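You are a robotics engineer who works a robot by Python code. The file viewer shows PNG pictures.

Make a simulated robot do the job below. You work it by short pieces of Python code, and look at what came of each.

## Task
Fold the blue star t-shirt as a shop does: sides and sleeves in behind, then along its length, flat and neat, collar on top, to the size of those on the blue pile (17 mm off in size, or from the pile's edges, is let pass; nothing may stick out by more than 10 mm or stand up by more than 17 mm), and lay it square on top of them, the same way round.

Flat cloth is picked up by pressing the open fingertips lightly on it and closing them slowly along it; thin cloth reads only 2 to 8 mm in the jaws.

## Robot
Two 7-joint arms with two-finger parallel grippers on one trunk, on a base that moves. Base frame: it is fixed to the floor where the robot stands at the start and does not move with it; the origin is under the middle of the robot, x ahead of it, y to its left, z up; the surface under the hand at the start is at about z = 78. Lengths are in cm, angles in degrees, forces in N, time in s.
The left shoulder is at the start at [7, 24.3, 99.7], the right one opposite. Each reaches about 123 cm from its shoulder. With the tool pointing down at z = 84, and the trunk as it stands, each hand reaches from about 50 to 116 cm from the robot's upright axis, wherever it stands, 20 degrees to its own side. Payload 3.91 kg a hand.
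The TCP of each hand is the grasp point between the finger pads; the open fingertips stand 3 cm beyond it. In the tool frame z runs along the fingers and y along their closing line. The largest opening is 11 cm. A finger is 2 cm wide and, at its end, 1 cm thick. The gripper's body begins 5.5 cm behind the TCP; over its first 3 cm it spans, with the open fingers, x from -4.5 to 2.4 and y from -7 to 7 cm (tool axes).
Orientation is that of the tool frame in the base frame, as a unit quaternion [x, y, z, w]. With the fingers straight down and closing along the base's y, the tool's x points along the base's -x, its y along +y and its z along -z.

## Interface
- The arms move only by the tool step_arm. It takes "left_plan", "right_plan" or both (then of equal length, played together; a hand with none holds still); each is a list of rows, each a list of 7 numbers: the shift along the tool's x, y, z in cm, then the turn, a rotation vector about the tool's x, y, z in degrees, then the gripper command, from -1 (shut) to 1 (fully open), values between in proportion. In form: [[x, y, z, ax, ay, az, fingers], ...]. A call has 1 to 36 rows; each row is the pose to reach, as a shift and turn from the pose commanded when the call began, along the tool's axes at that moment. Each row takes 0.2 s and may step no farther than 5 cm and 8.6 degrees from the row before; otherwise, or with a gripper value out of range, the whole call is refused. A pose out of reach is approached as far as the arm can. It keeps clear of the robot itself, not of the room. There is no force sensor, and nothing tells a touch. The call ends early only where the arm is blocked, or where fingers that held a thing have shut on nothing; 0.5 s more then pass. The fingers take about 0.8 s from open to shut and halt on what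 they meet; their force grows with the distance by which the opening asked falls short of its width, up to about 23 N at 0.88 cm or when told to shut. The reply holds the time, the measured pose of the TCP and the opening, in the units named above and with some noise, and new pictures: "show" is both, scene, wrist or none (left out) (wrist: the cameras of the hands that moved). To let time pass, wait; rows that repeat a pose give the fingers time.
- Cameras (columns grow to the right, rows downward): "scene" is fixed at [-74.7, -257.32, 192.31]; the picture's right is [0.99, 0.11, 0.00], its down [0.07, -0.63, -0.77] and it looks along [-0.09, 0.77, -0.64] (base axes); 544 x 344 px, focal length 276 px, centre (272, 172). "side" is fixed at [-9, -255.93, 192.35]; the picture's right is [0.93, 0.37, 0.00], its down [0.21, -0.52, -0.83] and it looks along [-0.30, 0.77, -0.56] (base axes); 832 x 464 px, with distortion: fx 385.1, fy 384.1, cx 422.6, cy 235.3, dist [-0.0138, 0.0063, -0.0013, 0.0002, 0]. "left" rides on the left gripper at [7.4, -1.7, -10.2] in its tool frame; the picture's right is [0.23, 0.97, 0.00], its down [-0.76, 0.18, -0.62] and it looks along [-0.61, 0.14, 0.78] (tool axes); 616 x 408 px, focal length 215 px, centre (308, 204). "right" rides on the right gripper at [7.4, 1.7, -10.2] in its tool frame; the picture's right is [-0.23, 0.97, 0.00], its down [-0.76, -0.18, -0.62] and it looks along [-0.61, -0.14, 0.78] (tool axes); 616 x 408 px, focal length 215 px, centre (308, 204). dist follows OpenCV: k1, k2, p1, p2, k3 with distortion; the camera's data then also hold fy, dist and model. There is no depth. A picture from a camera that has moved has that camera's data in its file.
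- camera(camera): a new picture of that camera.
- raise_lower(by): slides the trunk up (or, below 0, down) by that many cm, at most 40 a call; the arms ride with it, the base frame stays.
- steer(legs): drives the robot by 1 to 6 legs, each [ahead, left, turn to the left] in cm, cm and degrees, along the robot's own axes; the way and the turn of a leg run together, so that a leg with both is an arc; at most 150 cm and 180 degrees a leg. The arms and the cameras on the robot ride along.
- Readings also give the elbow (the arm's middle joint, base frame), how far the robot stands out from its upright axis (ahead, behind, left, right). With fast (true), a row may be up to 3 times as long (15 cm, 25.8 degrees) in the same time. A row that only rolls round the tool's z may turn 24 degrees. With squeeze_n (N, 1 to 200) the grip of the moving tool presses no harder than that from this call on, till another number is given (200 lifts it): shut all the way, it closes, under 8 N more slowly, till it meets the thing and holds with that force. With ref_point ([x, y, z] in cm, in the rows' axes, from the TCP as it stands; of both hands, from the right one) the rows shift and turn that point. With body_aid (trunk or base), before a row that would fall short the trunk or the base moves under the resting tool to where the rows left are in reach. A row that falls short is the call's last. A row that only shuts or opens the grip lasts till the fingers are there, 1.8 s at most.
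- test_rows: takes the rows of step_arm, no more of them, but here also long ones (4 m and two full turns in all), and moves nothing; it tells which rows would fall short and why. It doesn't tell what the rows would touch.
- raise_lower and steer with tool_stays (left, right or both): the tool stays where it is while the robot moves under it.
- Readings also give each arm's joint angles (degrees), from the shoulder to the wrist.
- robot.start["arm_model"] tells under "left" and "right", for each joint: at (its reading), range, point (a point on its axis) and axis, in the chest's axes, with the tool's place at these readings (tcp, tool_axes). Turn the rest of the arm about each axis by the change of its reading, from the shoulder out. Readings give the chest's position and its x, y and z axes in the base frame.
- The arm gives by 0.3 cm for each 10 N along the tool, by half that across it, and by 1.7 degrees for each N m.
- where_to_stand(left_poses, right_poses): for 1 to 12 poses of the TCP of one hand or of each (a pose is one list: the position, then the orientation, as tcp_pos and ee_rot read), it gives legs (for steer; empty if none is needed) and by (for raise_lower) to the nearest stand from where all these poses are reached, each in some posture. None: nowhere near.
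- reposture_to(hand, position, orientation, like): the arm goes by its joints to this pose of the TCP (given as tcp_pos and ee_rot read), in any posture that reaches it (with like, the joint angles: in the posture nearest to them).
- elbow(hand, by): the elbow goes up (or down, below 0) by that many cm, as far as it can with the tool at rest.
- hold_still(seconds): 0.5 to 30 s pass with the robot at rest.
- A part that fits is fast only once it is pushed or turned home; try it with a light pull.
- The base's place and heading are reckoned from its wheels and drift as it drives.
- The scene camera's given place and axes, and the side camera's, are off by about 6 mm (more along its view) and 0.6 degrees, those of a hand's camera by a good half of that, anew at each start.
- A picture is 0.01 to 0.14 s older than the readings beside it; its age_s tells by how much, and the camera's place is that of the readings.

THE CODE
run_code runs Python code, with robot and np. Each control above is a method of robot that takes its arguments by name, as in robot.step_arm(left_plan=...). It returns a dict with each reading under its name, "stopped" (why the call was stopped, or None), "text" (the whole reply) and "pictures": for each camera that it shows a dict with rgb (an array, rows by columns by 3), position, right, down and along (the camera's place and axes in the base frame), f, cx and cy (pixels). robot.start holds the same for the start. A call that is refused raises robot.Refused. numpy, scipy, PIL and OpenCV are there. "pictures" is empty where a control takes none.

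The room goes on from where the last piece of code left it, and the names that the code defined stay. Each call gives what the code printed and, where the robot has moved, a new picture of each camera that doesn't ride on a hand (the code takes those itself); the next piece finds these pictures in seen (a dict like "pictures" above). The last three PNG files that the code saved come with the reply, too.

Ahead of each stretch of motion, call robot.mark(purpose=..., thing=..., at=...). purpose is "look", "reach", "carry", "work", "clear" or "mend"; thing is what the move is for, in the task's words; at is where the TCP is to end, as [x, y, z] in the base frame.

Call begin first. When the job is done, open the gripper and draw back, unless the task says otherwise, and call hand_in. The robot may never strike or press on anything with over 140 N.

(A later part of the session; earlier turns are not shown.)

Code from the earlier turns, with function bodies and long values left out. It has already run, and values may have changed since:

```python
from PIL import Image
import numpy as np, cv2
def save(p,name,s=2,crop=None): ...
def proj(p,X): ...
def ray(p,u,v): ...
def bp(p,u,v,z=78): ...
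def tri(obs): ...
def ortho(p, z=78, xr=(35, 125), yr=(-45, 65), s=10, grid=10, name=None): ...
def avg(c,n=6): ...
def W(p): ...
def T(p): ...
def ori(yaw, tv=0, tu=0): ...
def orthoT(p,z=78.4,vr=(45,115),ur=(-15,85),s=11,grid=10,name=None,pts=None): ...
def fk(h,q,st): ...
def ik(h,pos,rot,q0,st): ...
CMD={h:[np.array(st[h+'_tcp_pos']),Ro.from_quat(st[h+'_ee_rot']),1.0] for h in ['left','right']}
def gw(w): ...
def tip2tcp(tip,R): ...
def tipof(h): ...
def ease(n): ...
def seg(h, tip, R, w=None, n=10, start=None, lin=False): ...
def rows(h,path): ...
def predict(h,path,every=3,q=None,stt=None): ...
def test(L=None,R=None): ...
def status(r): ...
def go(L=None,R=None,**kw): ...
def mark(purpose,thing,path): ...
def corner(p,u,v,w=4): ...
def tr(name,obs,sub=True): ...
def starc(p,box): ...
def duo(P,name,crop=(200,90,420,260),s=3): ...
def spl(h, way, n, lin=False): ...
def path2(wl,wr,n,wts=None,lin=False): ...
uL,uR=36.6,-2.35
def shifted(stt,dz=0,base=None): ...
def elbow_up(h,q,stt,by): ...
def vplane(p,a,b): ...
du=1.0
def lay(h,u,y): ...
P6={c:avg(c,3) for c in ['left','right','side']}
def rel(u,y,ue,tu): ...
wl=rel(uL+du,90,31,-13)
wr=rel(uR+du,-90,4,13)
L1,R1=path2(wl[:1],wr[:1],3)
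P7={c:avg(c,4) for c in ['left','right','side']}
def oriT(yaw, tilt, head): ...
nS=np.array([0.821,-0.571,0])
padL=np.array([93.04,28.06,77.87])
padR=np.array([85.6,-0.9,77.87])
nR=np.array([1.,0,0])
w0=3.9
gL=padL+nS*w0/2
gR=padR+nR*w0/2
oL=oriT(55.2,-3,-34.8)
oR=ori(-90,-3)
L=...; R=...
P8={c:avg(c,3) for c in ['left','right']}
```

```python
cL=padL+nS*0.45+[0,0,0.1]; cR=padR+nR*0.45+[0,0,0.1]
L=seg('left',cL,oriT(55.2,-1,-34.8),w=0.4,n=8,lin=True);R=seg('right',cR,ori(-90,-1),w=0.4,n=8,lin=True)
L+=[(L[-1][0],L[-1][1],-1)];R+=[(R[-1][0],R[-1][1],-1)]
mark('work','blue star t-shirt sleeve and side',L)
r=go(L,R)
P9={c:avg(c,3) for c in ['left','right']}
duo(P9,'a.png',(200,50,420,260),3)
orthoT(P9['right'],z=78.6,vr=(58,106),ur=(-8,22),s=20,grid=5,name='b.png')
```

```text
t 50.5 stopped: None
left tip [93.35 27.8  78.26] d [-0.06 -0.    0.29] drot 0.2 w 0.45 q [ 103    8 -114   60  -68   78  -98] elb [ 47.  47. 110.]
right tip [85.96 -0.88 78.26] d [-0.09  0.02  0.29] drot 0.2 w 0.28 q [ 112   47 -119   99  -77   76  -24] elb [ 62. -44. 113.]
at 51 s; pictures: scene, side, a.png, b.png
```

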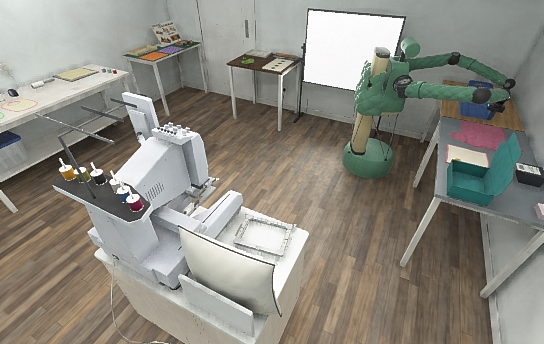

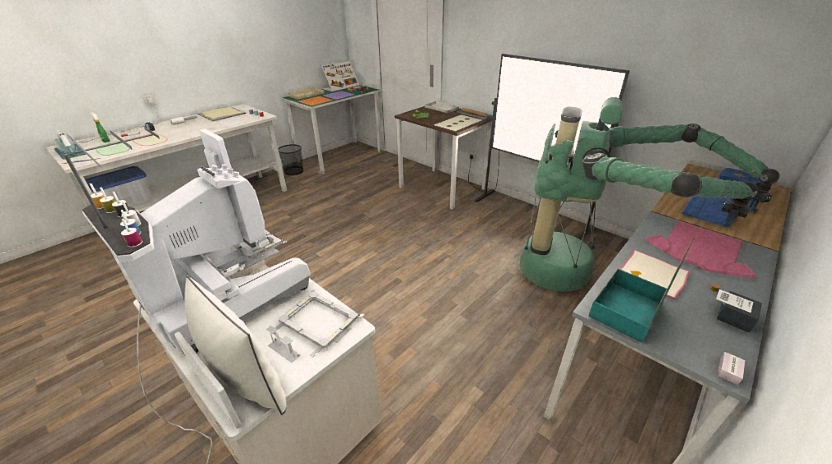

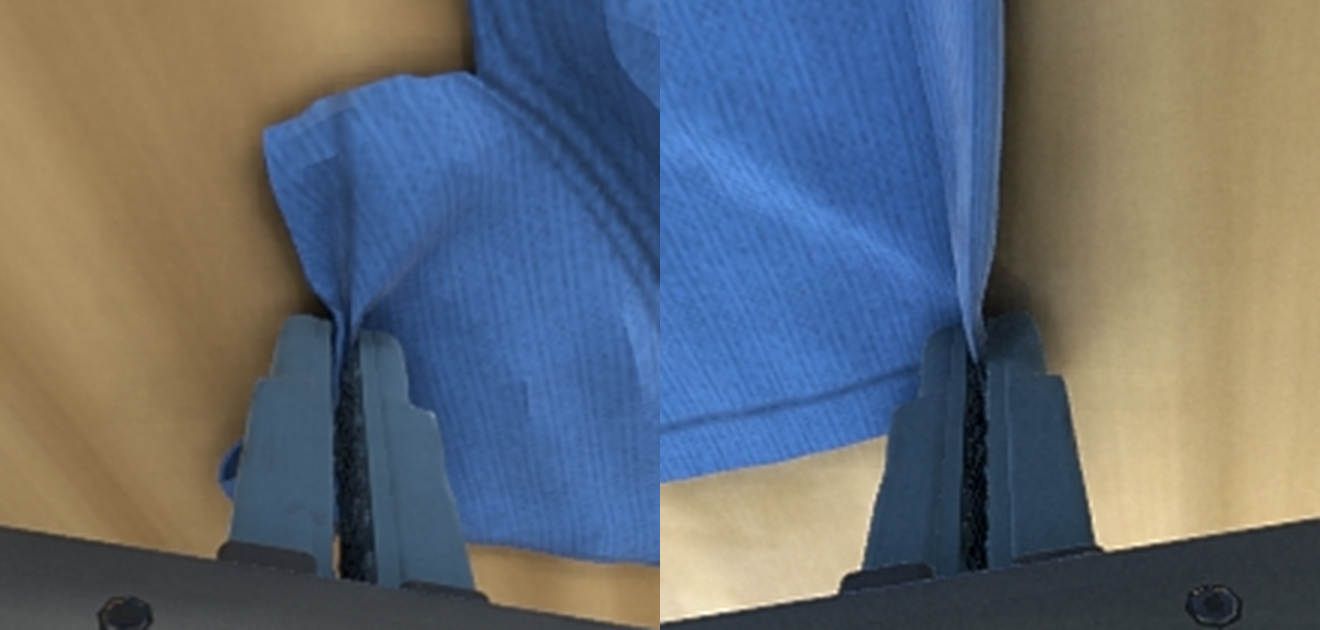

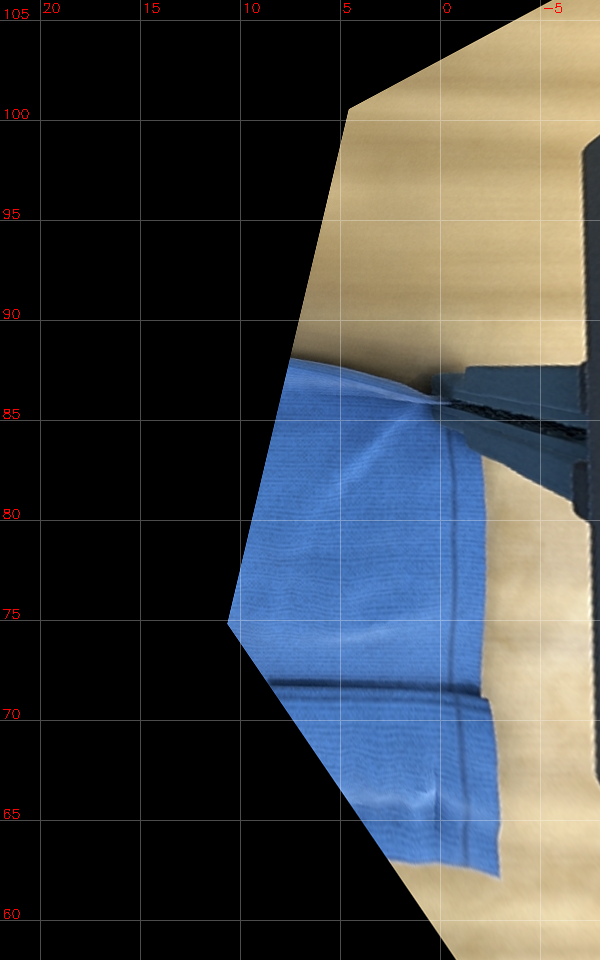

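```python
def sm(x): x=np.clip(x,0,1);return 3*x*x-2*x**3
def arc(h,end,hgt,ofun,n):
    p0=tipof(h);end=np.array(end,float);out=[]
    for s in ease(n):
        a=np.pi*s;p=p0+(end-p0)*(1-np.cos(a))/2;p[2]=p0[2]+(end[2]-p0[2])*s+hgt*np.sin(a)
        out.append((p,ofun(s),CMD[h][2]))
    return out
def oLf(s):
    y=55.2+(118-55.2)*s;return oriT(y,-1+41*sm((s-.2)/.8),y-90)
L=arc('left',[70.9,28.1,80.1],9.3,oLf,22)
R=arc('right',[78.9,-0.9,79.45],2.8,lambda s:ori(-90,-1+41*sm((s-.2)/.8)),22)
predict('left',L,7);predict('right',R,11);test(L,R)
mark('work','blue star t-shirt sleeve and side',L)
r=go(L,R)
P10={c:avg(c,3) for c in ['left','right','side']}
save(P10['left'],'l.png');save(P10['right'],'r.png');save(P10['side'],'s.png',8,(650,130,810,260))
```

```text
l 6 [89.4 27.9 85.7] q [ 109.   12. -114.   67.  -65.   79.  -78.] err 0.0 elb [ 45.  49. 115.]
l 13 [76.5 28.  87.4] q [ 121.   26. -121.  105.  -90.   56.  -24.] err 0.0 elb [ 33.  59. 124.]
l 20 [70.9 28.1 80.8] q [ 119.   24. -126.  119. -119.   66.   20.] err 0.0 elb [ 35.  58. 123.]
l 21 [70.9 28.1 80.1] q [ 119.   24. -126.  118. -120.   67.   22.] err 0.0 elb [ 36.  58. 122.]
r 10 [82.5 -0.9 81.5] q [ 116.   50. -120.  110.  -89.   73.  -14.] err 0.0 elb [ 60. -46. 114.]
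r 21 [78.9 -0.9 79.4] q [ 116.   52. -125.  126. -127.   74.   12.] err 0.0 elb [ 60. -48. 113.]
every row is in reach
t 55.4 stopped: None
left tip [70.79 28.17 80.28] d [-0.11  0.07  0.18] drot 0.3 w 0.4 q [ 122   22 -128  119 -119   65   24] elb [ 35.  57. 125.]
right tip [78.85 -0.92 79.6 ] d [-0.05 -0.02  0.15] drot 0.2 w 0.25 q [ 118   52 -126  127 -127   74   13] elb [ 59. -48. 114.]
at 56 s; pictures: scene, side, l.png, r.png, s.png
```

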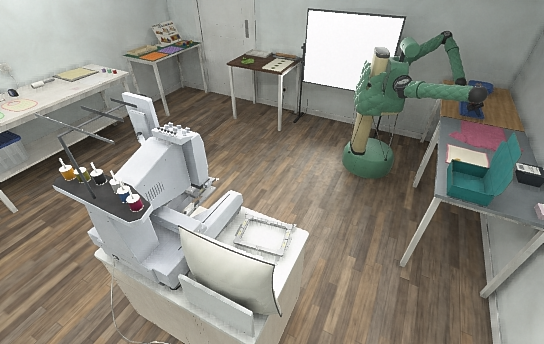

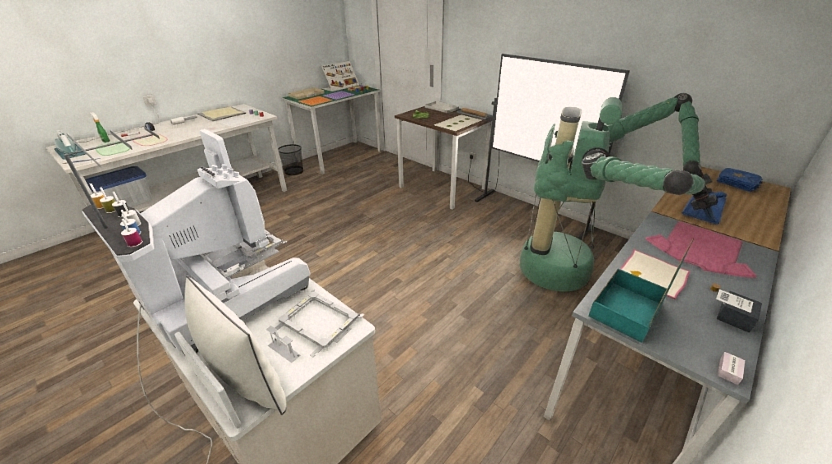

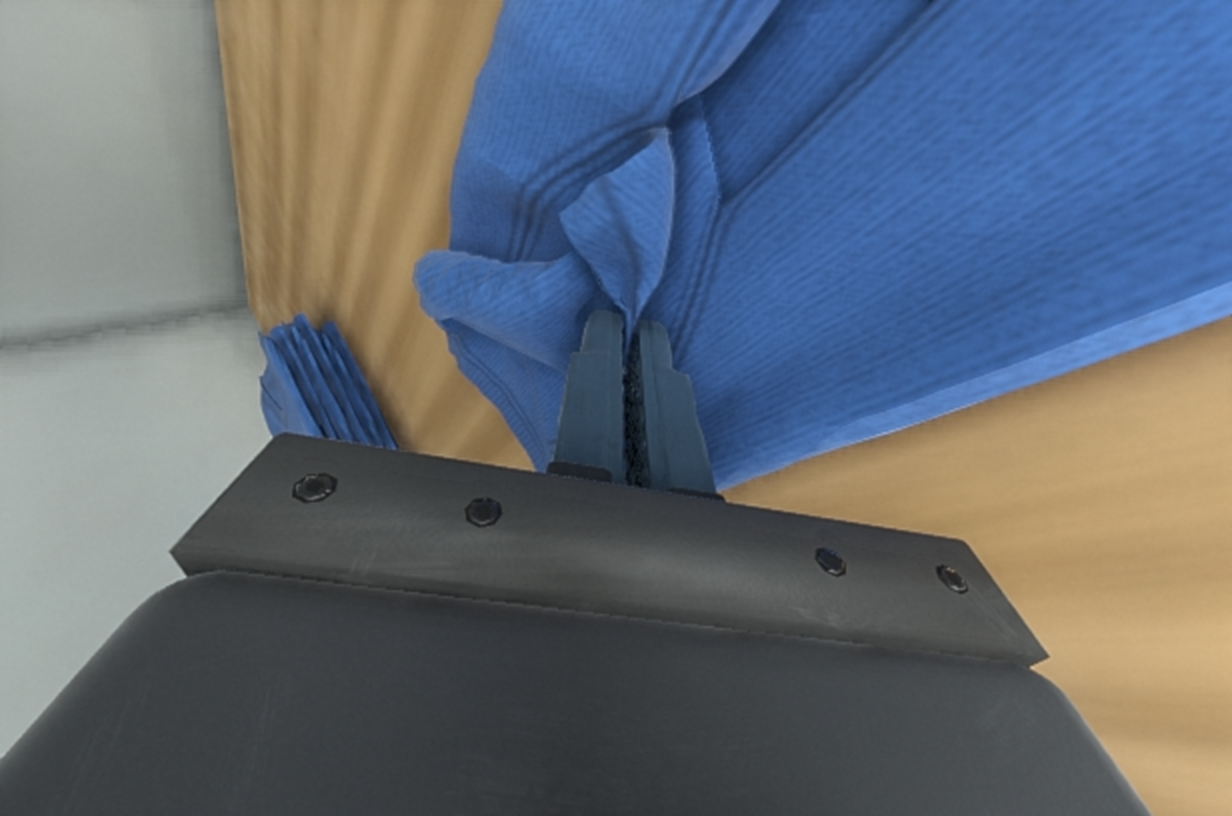

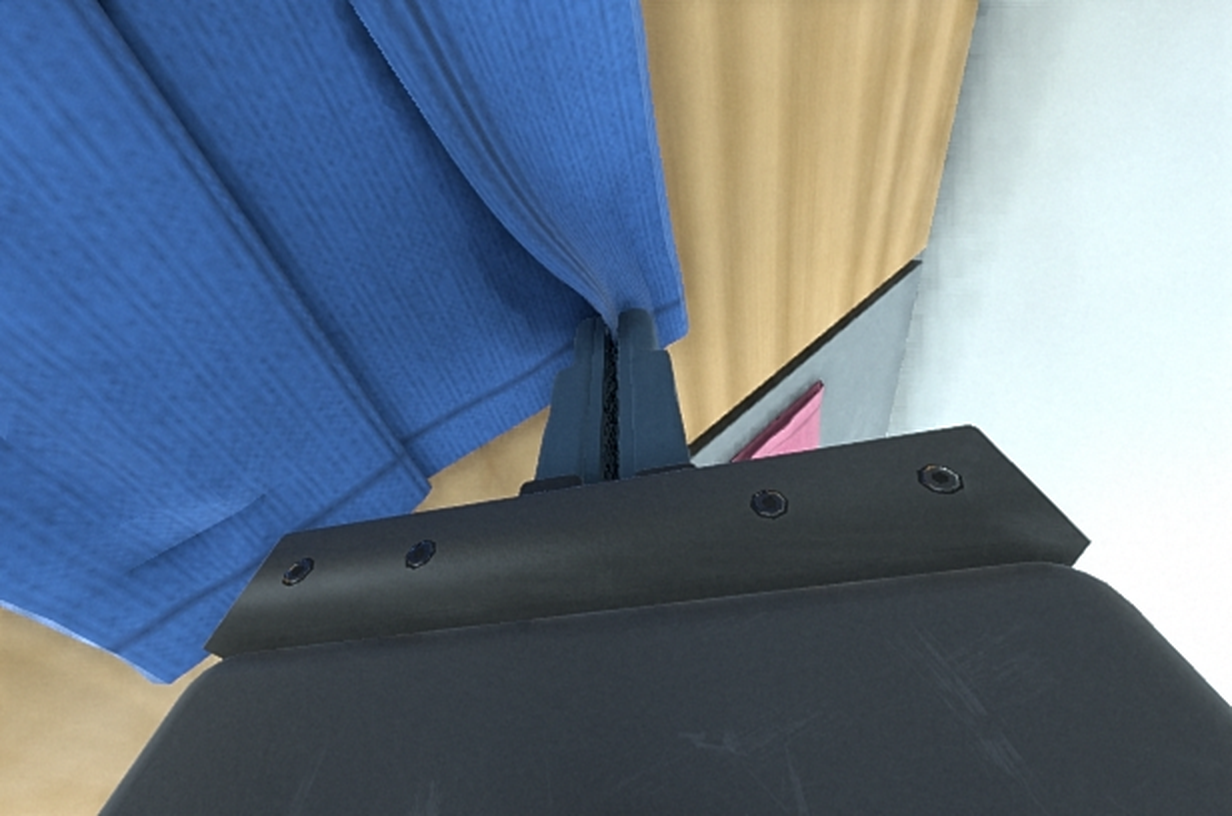

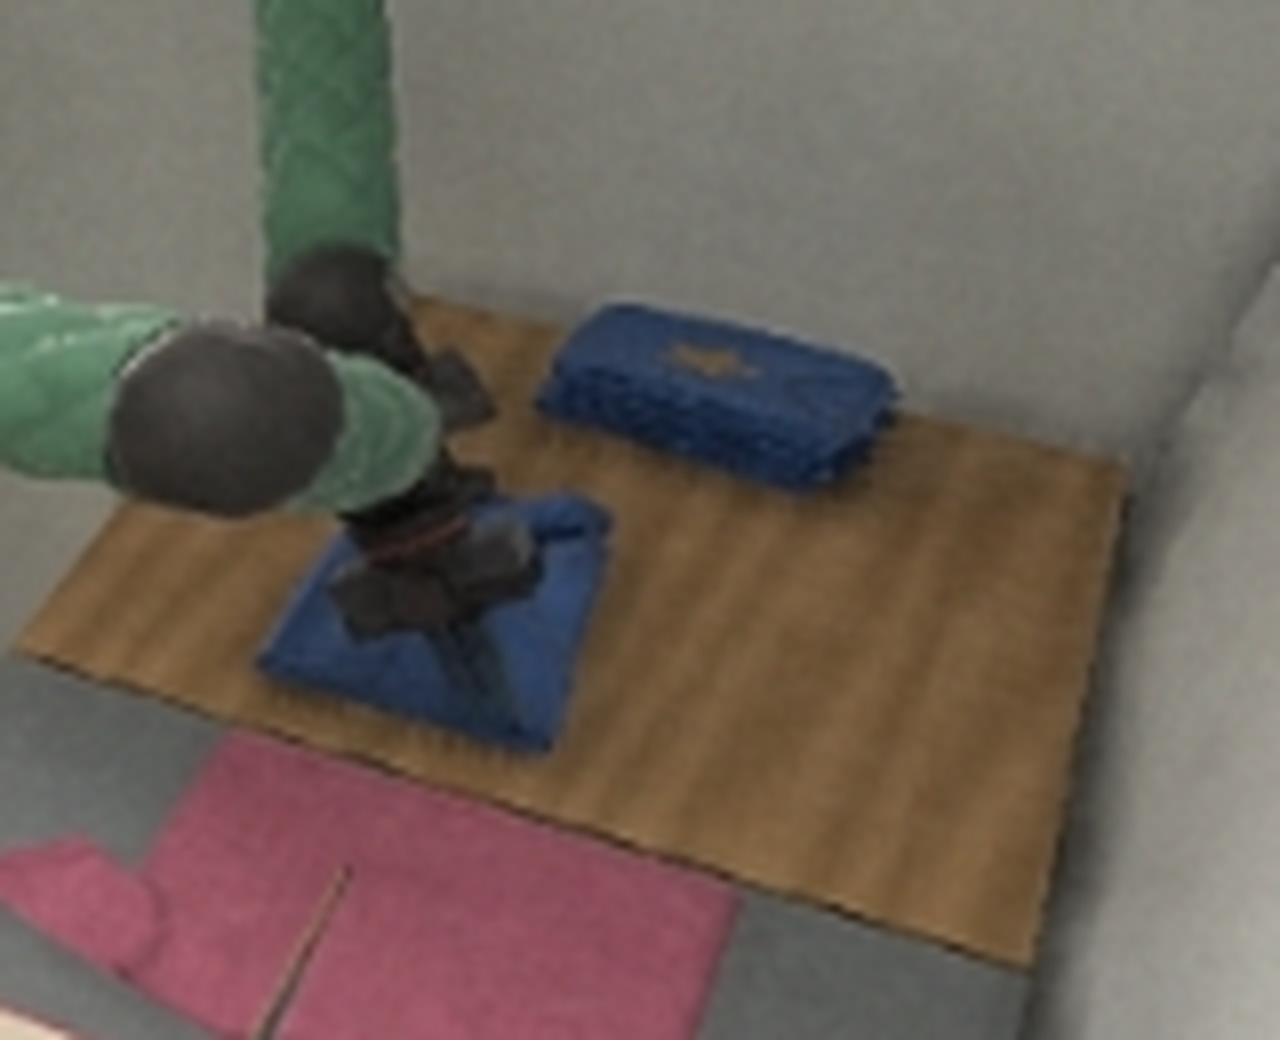

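```python
a=orthoT(P10['left'],z=79.5,vr=(60,92),ur=(12,46),s=30,grid=2,name='a.png')
b=orthoT(P10['right'],z=79,vr=(60,92),ur=(-8,22),s=30,grid=2,name='b.png')
save(P10['left'],'l.png',5,(190,0,420,240))
print(T(P10['left']['position']),T(P10['right']['position']))
tr('bulge tip',[(P10['left'],420/2,268/2),(P10['side'],650+590/8,130+505/8)],False)
```

```text
[67.82907699 18.1471713  91.4       ] [71.71438677  6.46062152 90.74      ]
bulge tip [79.78 35.23 80.8 ] [array([-0.1,  0. ]), array([-0.1, -0. ])]
at 56 s; pictures: a.png, b.png, l.png
```

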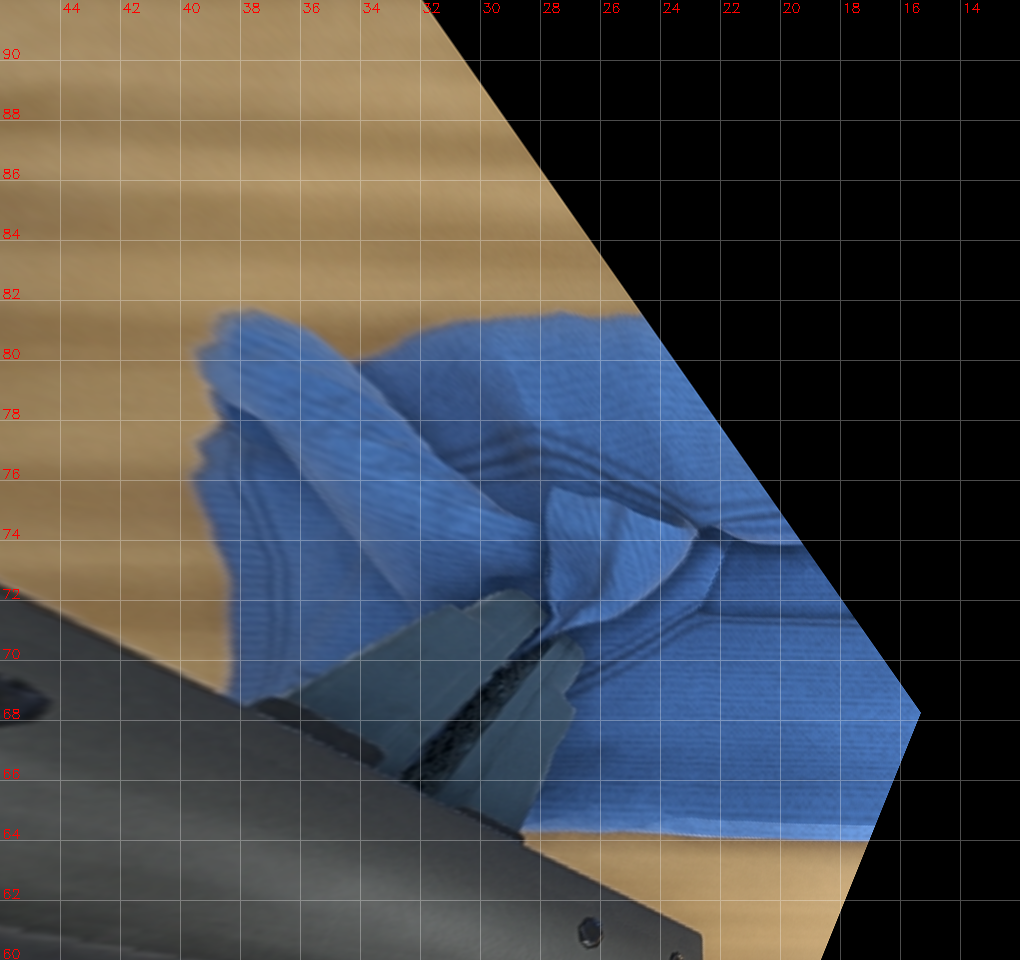

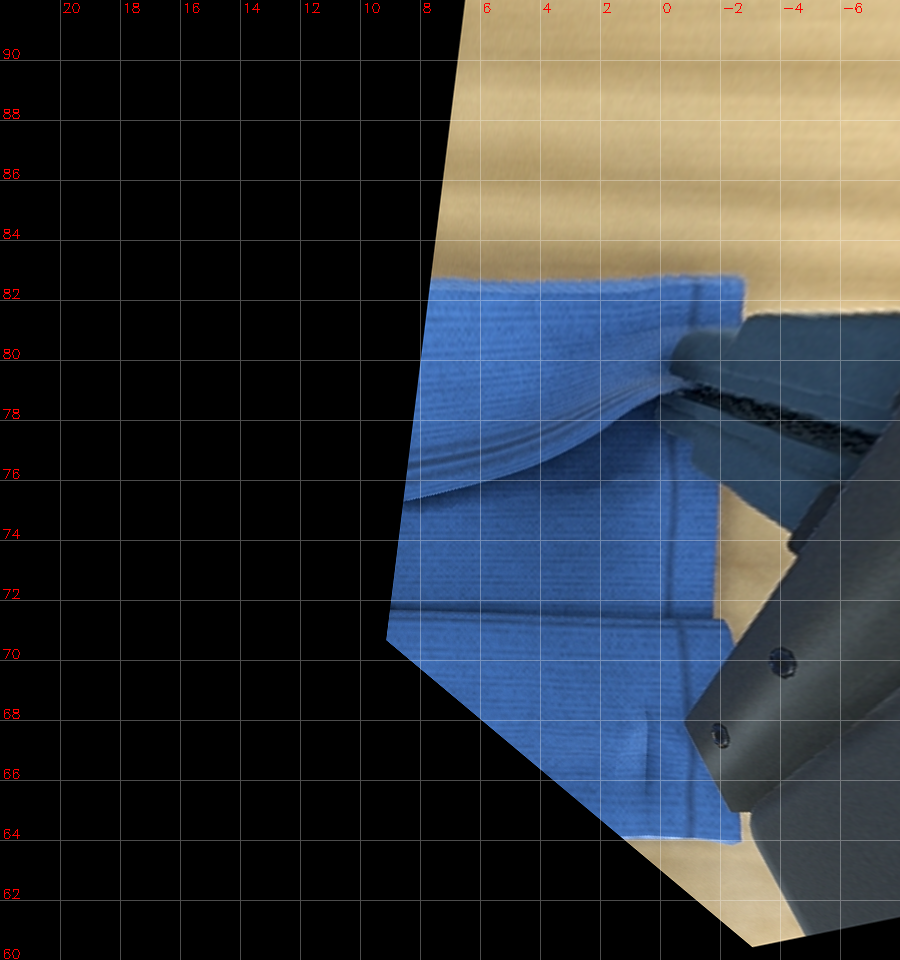

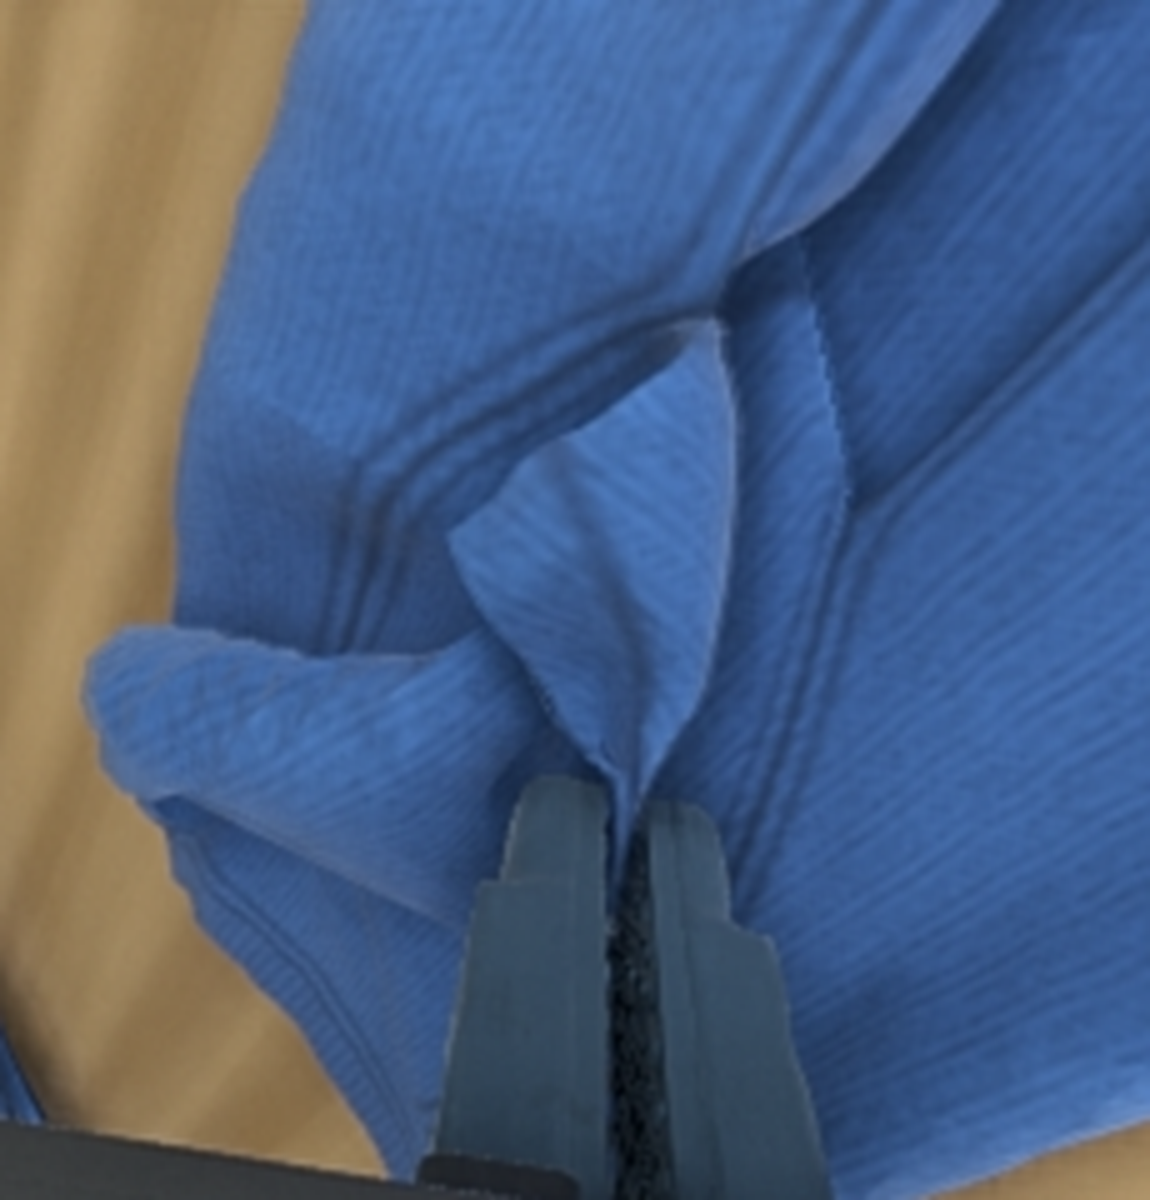

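```python
def release(h,yaw,head,tilt,back=3.6,w=2.8):
    p=tipof(h);d=np.array([np.cos(np.radians(head)),np.sin(np.radians(head)),0]);t=np.radians(tilt)
    c=d*np.cos(t)+np.array([0,0,np.sin(t)]);p1=p+c*(w/2-.2)
    return [(p1,oriT(yaw,tilt,head),w),(p1-d*back/2+[0,0,.15],oriT(yaw,tilt-4,head),w),(p1-d*back+[0,0,1.2],oriT(yaw,tilt-9,head),w),(p1-d*back+[0,0,6.5],oriT(yaw,tilt-18,head),w+1)]
wl=release('left',118,28,40,w=3.4);wr=release('right',-90,0,40)
L1,R1=path2(wl[:1],wr[:1],3)
mark('clear','blue star t-shirt',L1)
r=go(L1,R1)
wl=wl[1:]+[([72,33,93],ori(92,3,-8),9)];wr=wr[1:]+[([73,7,97],ori(-90,5,13),9)]
L,R=path2(wl,wr,16,wts=[4,4,7,13])
test(L,R)
mark('clear','blue star t-shirt',L)
r=go(L,R)
P11={c:avg(c,4) for c in ['left','right','side']}
orthoT(P11['left'],z=79.2,vr=(58,90),ur=(12,46),s=30,grid=2,name='a.png');orthoT(P11['right'],z=79,vr=(58,90),ur=(-6,30),s=30,grid=2,name='b.png');save(P11['side'],'s.png',10,(670,160,780,240))
```

```text
t 57.8 stopped: None
left tip [71.82 28.64 81.19] d [-0.09  0.    0.13] drot 0.1 w 3.4 q [ 122   23 -128  118 -118   65   22] elb [ 34.  57. 125.]
right tip [79.78 -0.91 80.35] d [-0.04 -0.01  0.13] drot 0.2 w 2.8 q [ 118   52 -126  126 -126   73   12] elb [ 59. -48. 115.]
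every row is in reach
t 61.4 stopped: None
left tip [71.87 33.11 93.12] d [-0.13  0.11  0.12] drot 0.2 w 9.0 q [ 119   34 -112   98  -63   75  -49] elb [ 29.  65. 121.]
right tip [72.94  7.09 97.13] d [-0.06  0.09  0.13] drot 0.3 w 8.97 q [ 124   50 -110  114  -71   74   -9] elb [ 58. -47. 120.]
at 61 s; pictures: scene, side, a.png, b.png, s.png
```

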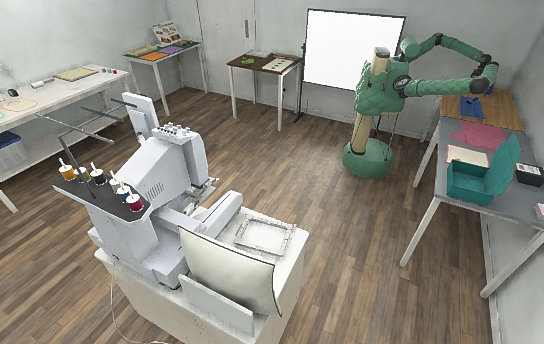

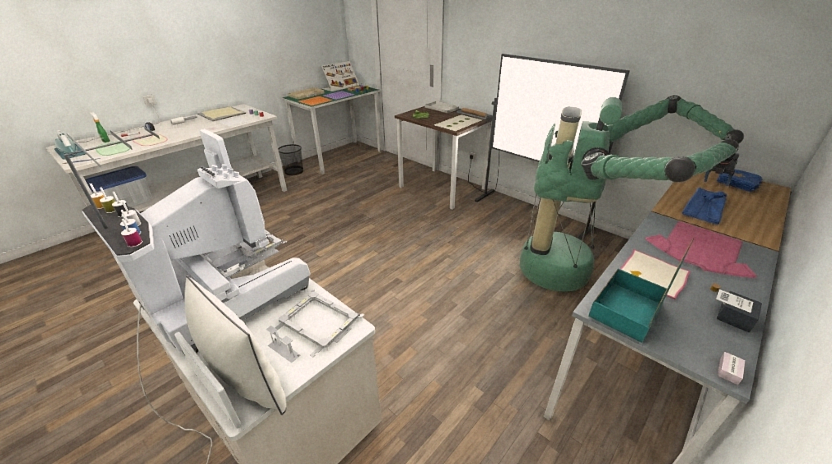

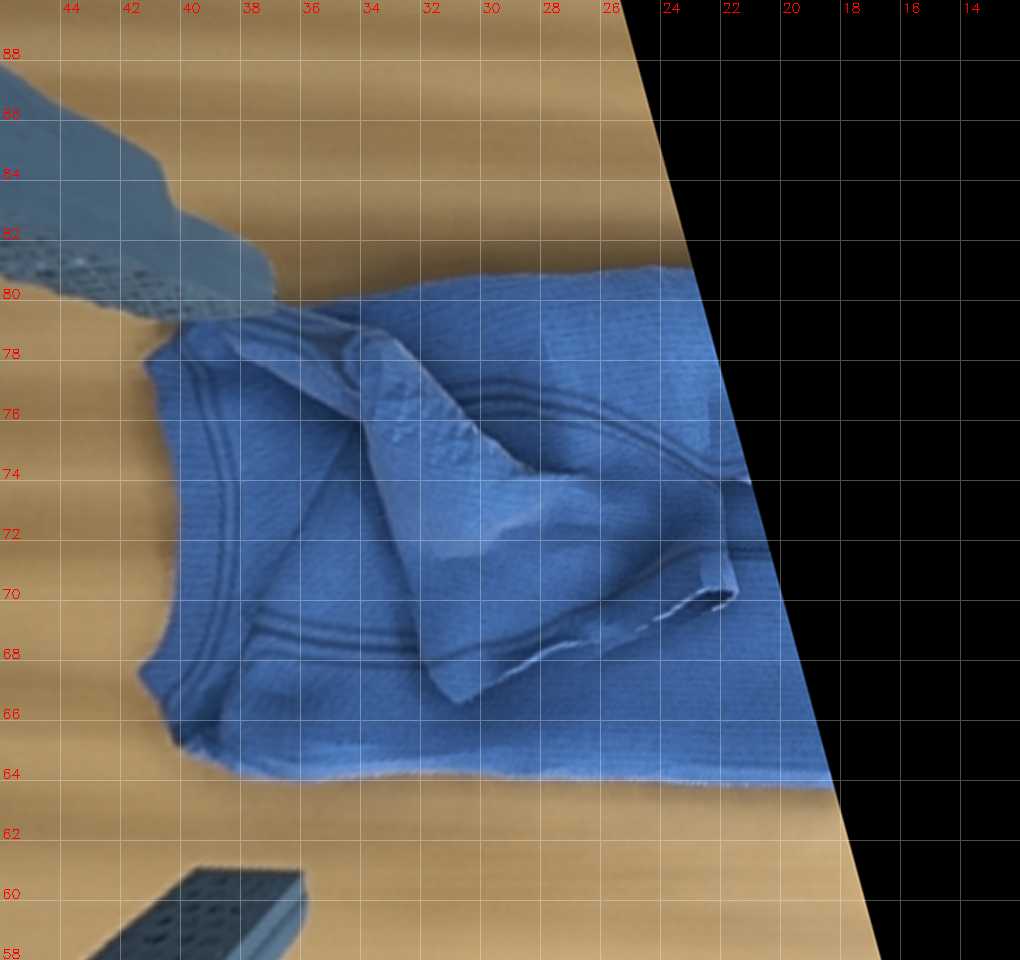

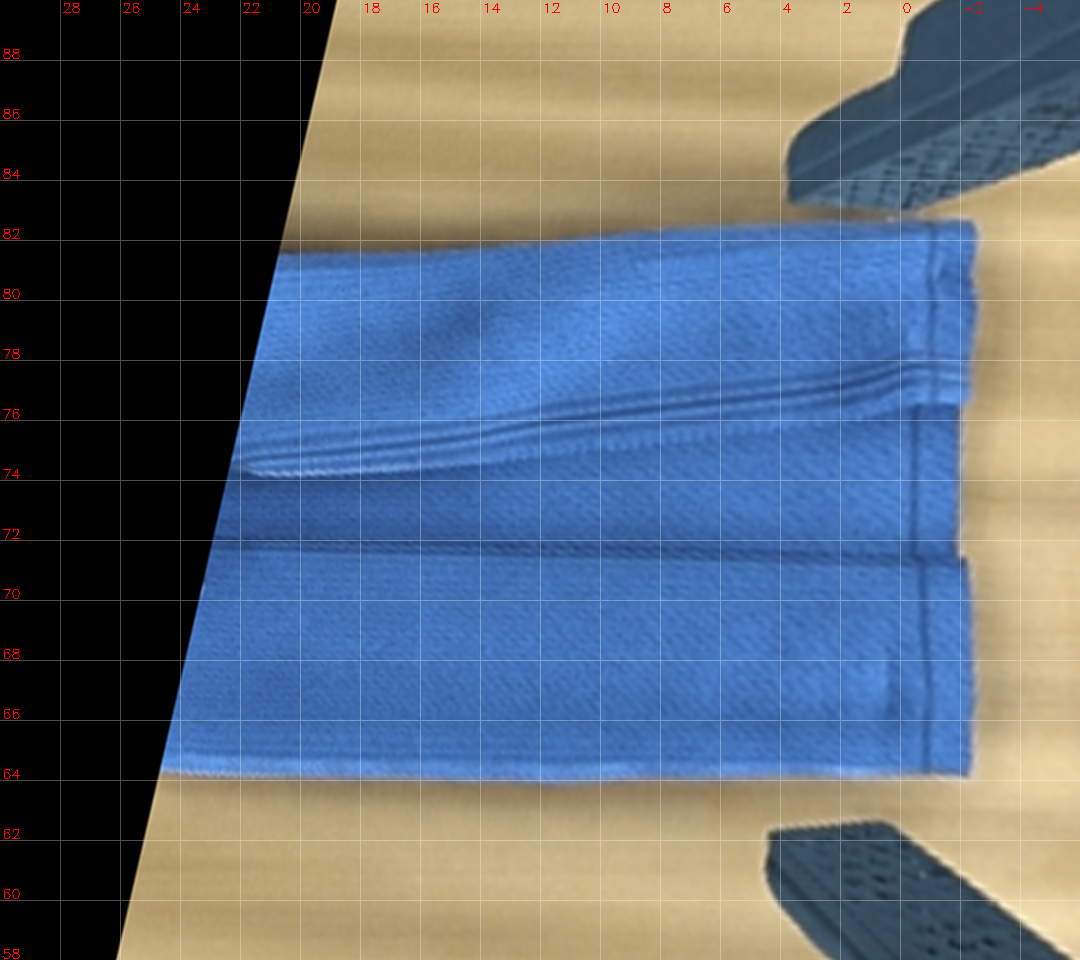

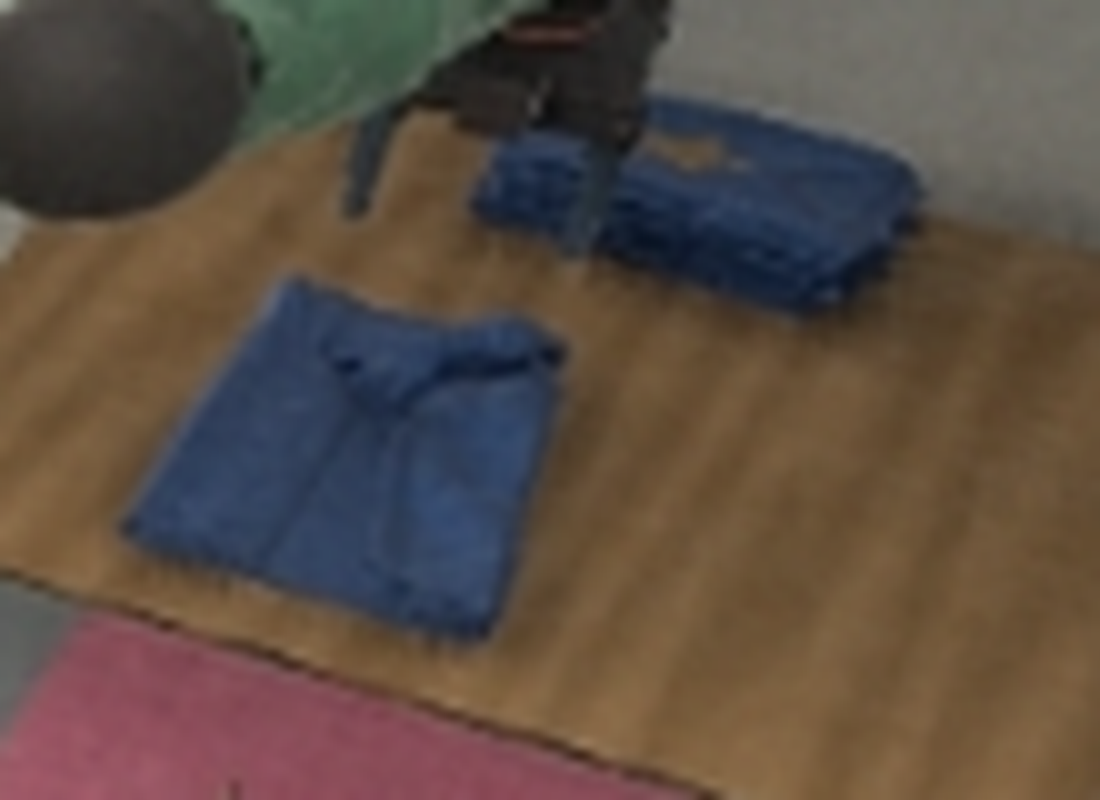

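```python
p=avg('left',8);P11['left']=p
a=p['rgb'][10:200,190:400].astype(float);g=a[...,2];g=np.clip((g-60)/(220-60),0,1)*255
im=cv2.resize(g.astype(np.uint8),None,fx=6,fy=6,interpolation=cv2.INTER_CUBIC);Image.fromarray(im).save('l.png')
print(T(p['position']))
q=avg('side',12);save(q,'s.png',22,(695,182,735,212));q=avg('scene',12);save(q,'c.png',22,(452,88,492,122))
```

```text
[ 73.09098774  27.62846198 107.28      ]
at 61 s; pictures: l.png, s.png, c.png
```

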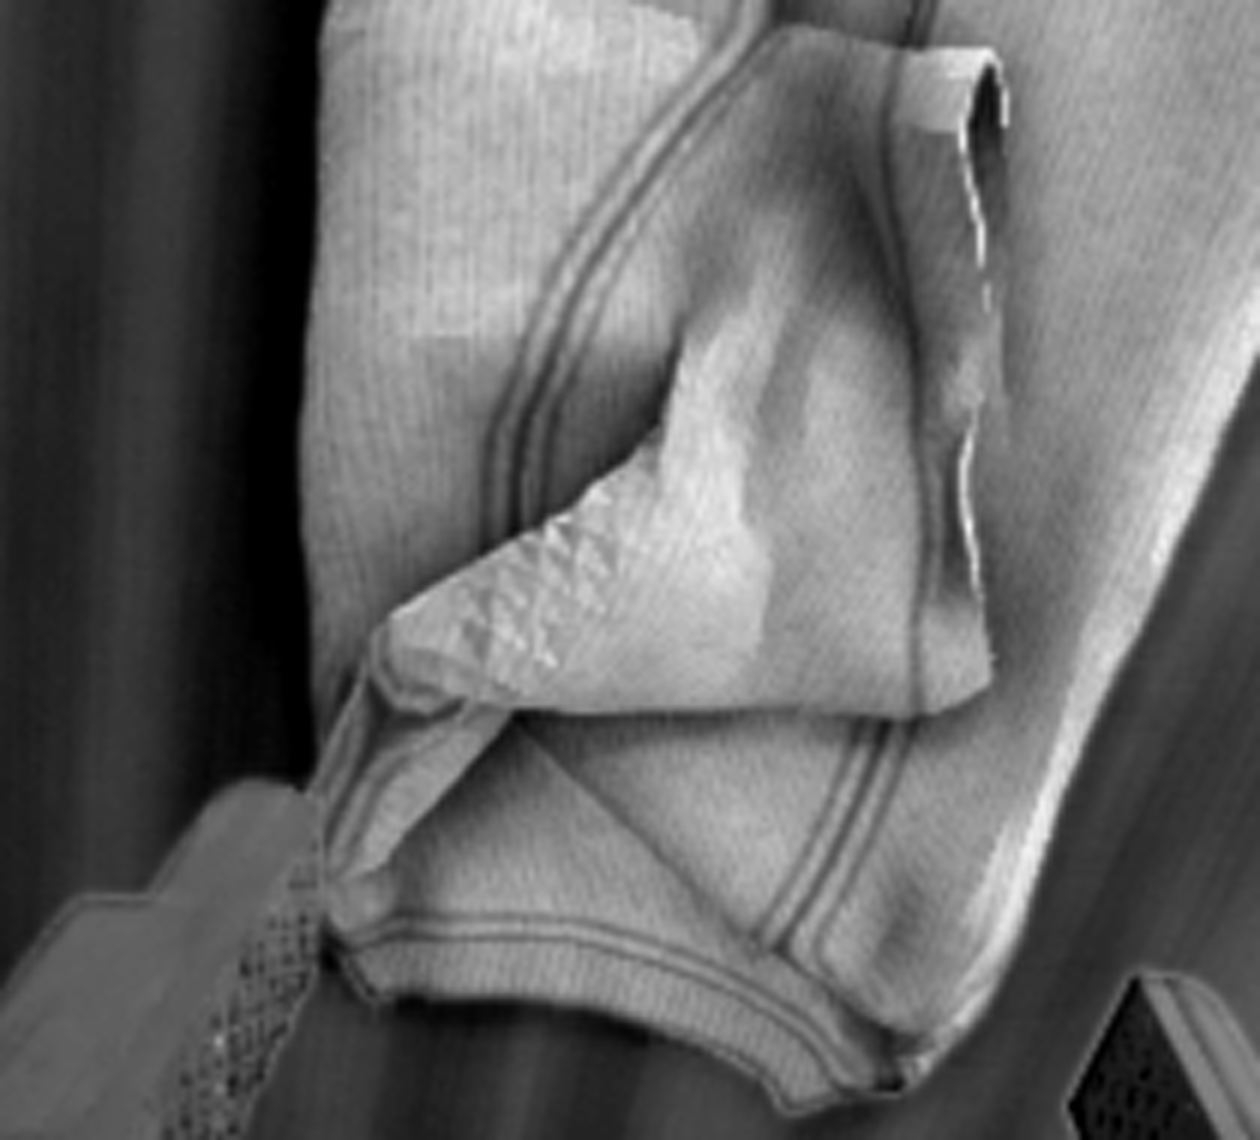

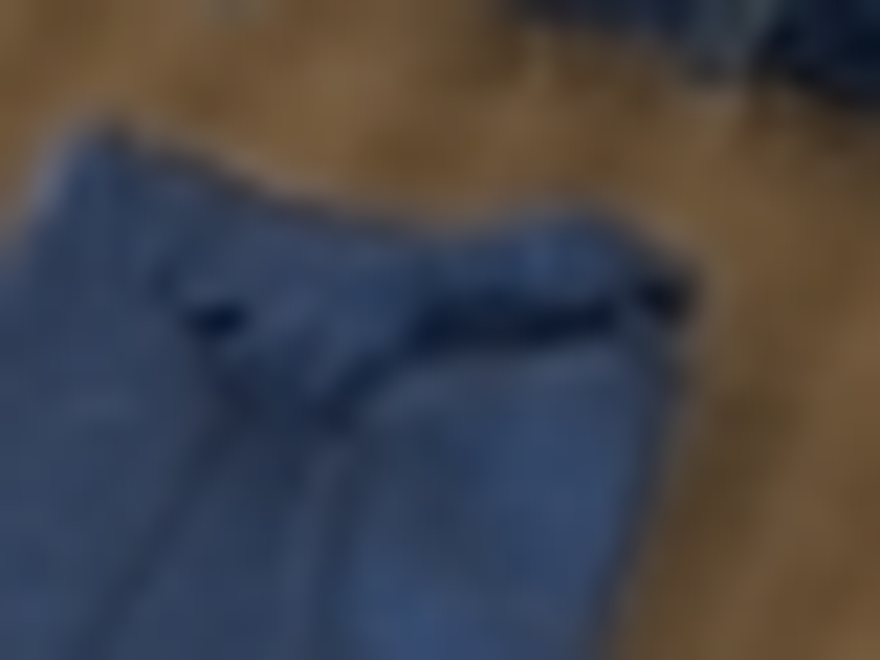

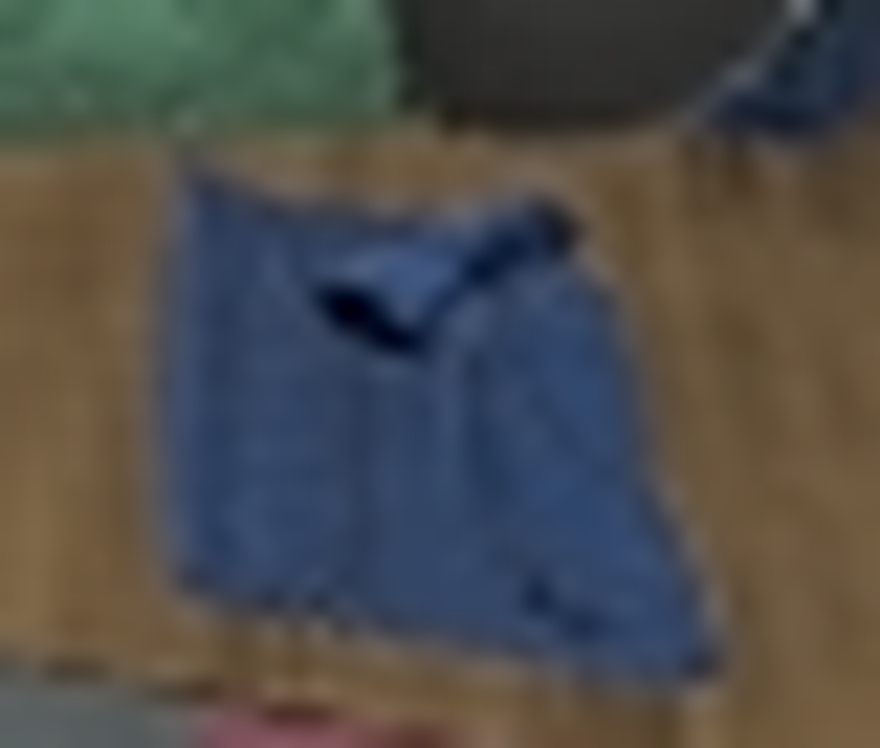

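```python
L=seg('left',[77.3,32.9,83.5],ori(48),w=4.2,n=8)
predict('left',L,8);test(L)
mark('mend','pleat at the shirt shoulder',L)
r=go(L)
P12={'left':avg('left',5)}
def enh(p,box,name,s=6):
    x0,y0,x1,y1=box;g=p['rgb'][y0:y1,x0:x1,2].astype(float);lo,hi=np.percentile(g,[1,99.8]);g=np.clip((g-lo)/(hi-lo),0,1)*255
    Image.fromarray(cv2.resize(g.astype(np.uint8),None,fx=s,fy=s,interpolation=cv2.INTER_CUBIC)).save(name)
save(P12['left'],'l.png',4,(170,0,470,240))
orthoT(P12['left'],z=80.7,vr=(64,86),ur=(22,44),s=40,grid=2,name='a.png');orthoT(P11['left'],z=80.7,vr=(64,86),ur=(22,44),s=40,grid=2,name='b.png')
print(T(P12['left']['position']))
```

```text
l 7 [77.3 32.9 83.5] q [ 110.   26. -112.   89.  -72.   78.  -93.] err 0.0 elb [ 37.  61. 115.]
every row is in reach
t 63.5 stopped: None
left tip [77.23 32.98 83.61] d [-0.07  0.08  0.11] drot 0.3 w 4.2 q [ 110   27 -111   91  -73   78  -92] elb [ 36.  61. 115.]
right tip [72.95  7.05 97.12] d [-0.05  0.05  0.12] drot 0.2 w 8.97 q [ 124   50 -110  114  -71   74   -9] elb [ 58. -47. 120.]
[73.49692624 26.32949549 96.83      ]
at 63 s; pictures: scene, side, l.png, a.png, b.png
```

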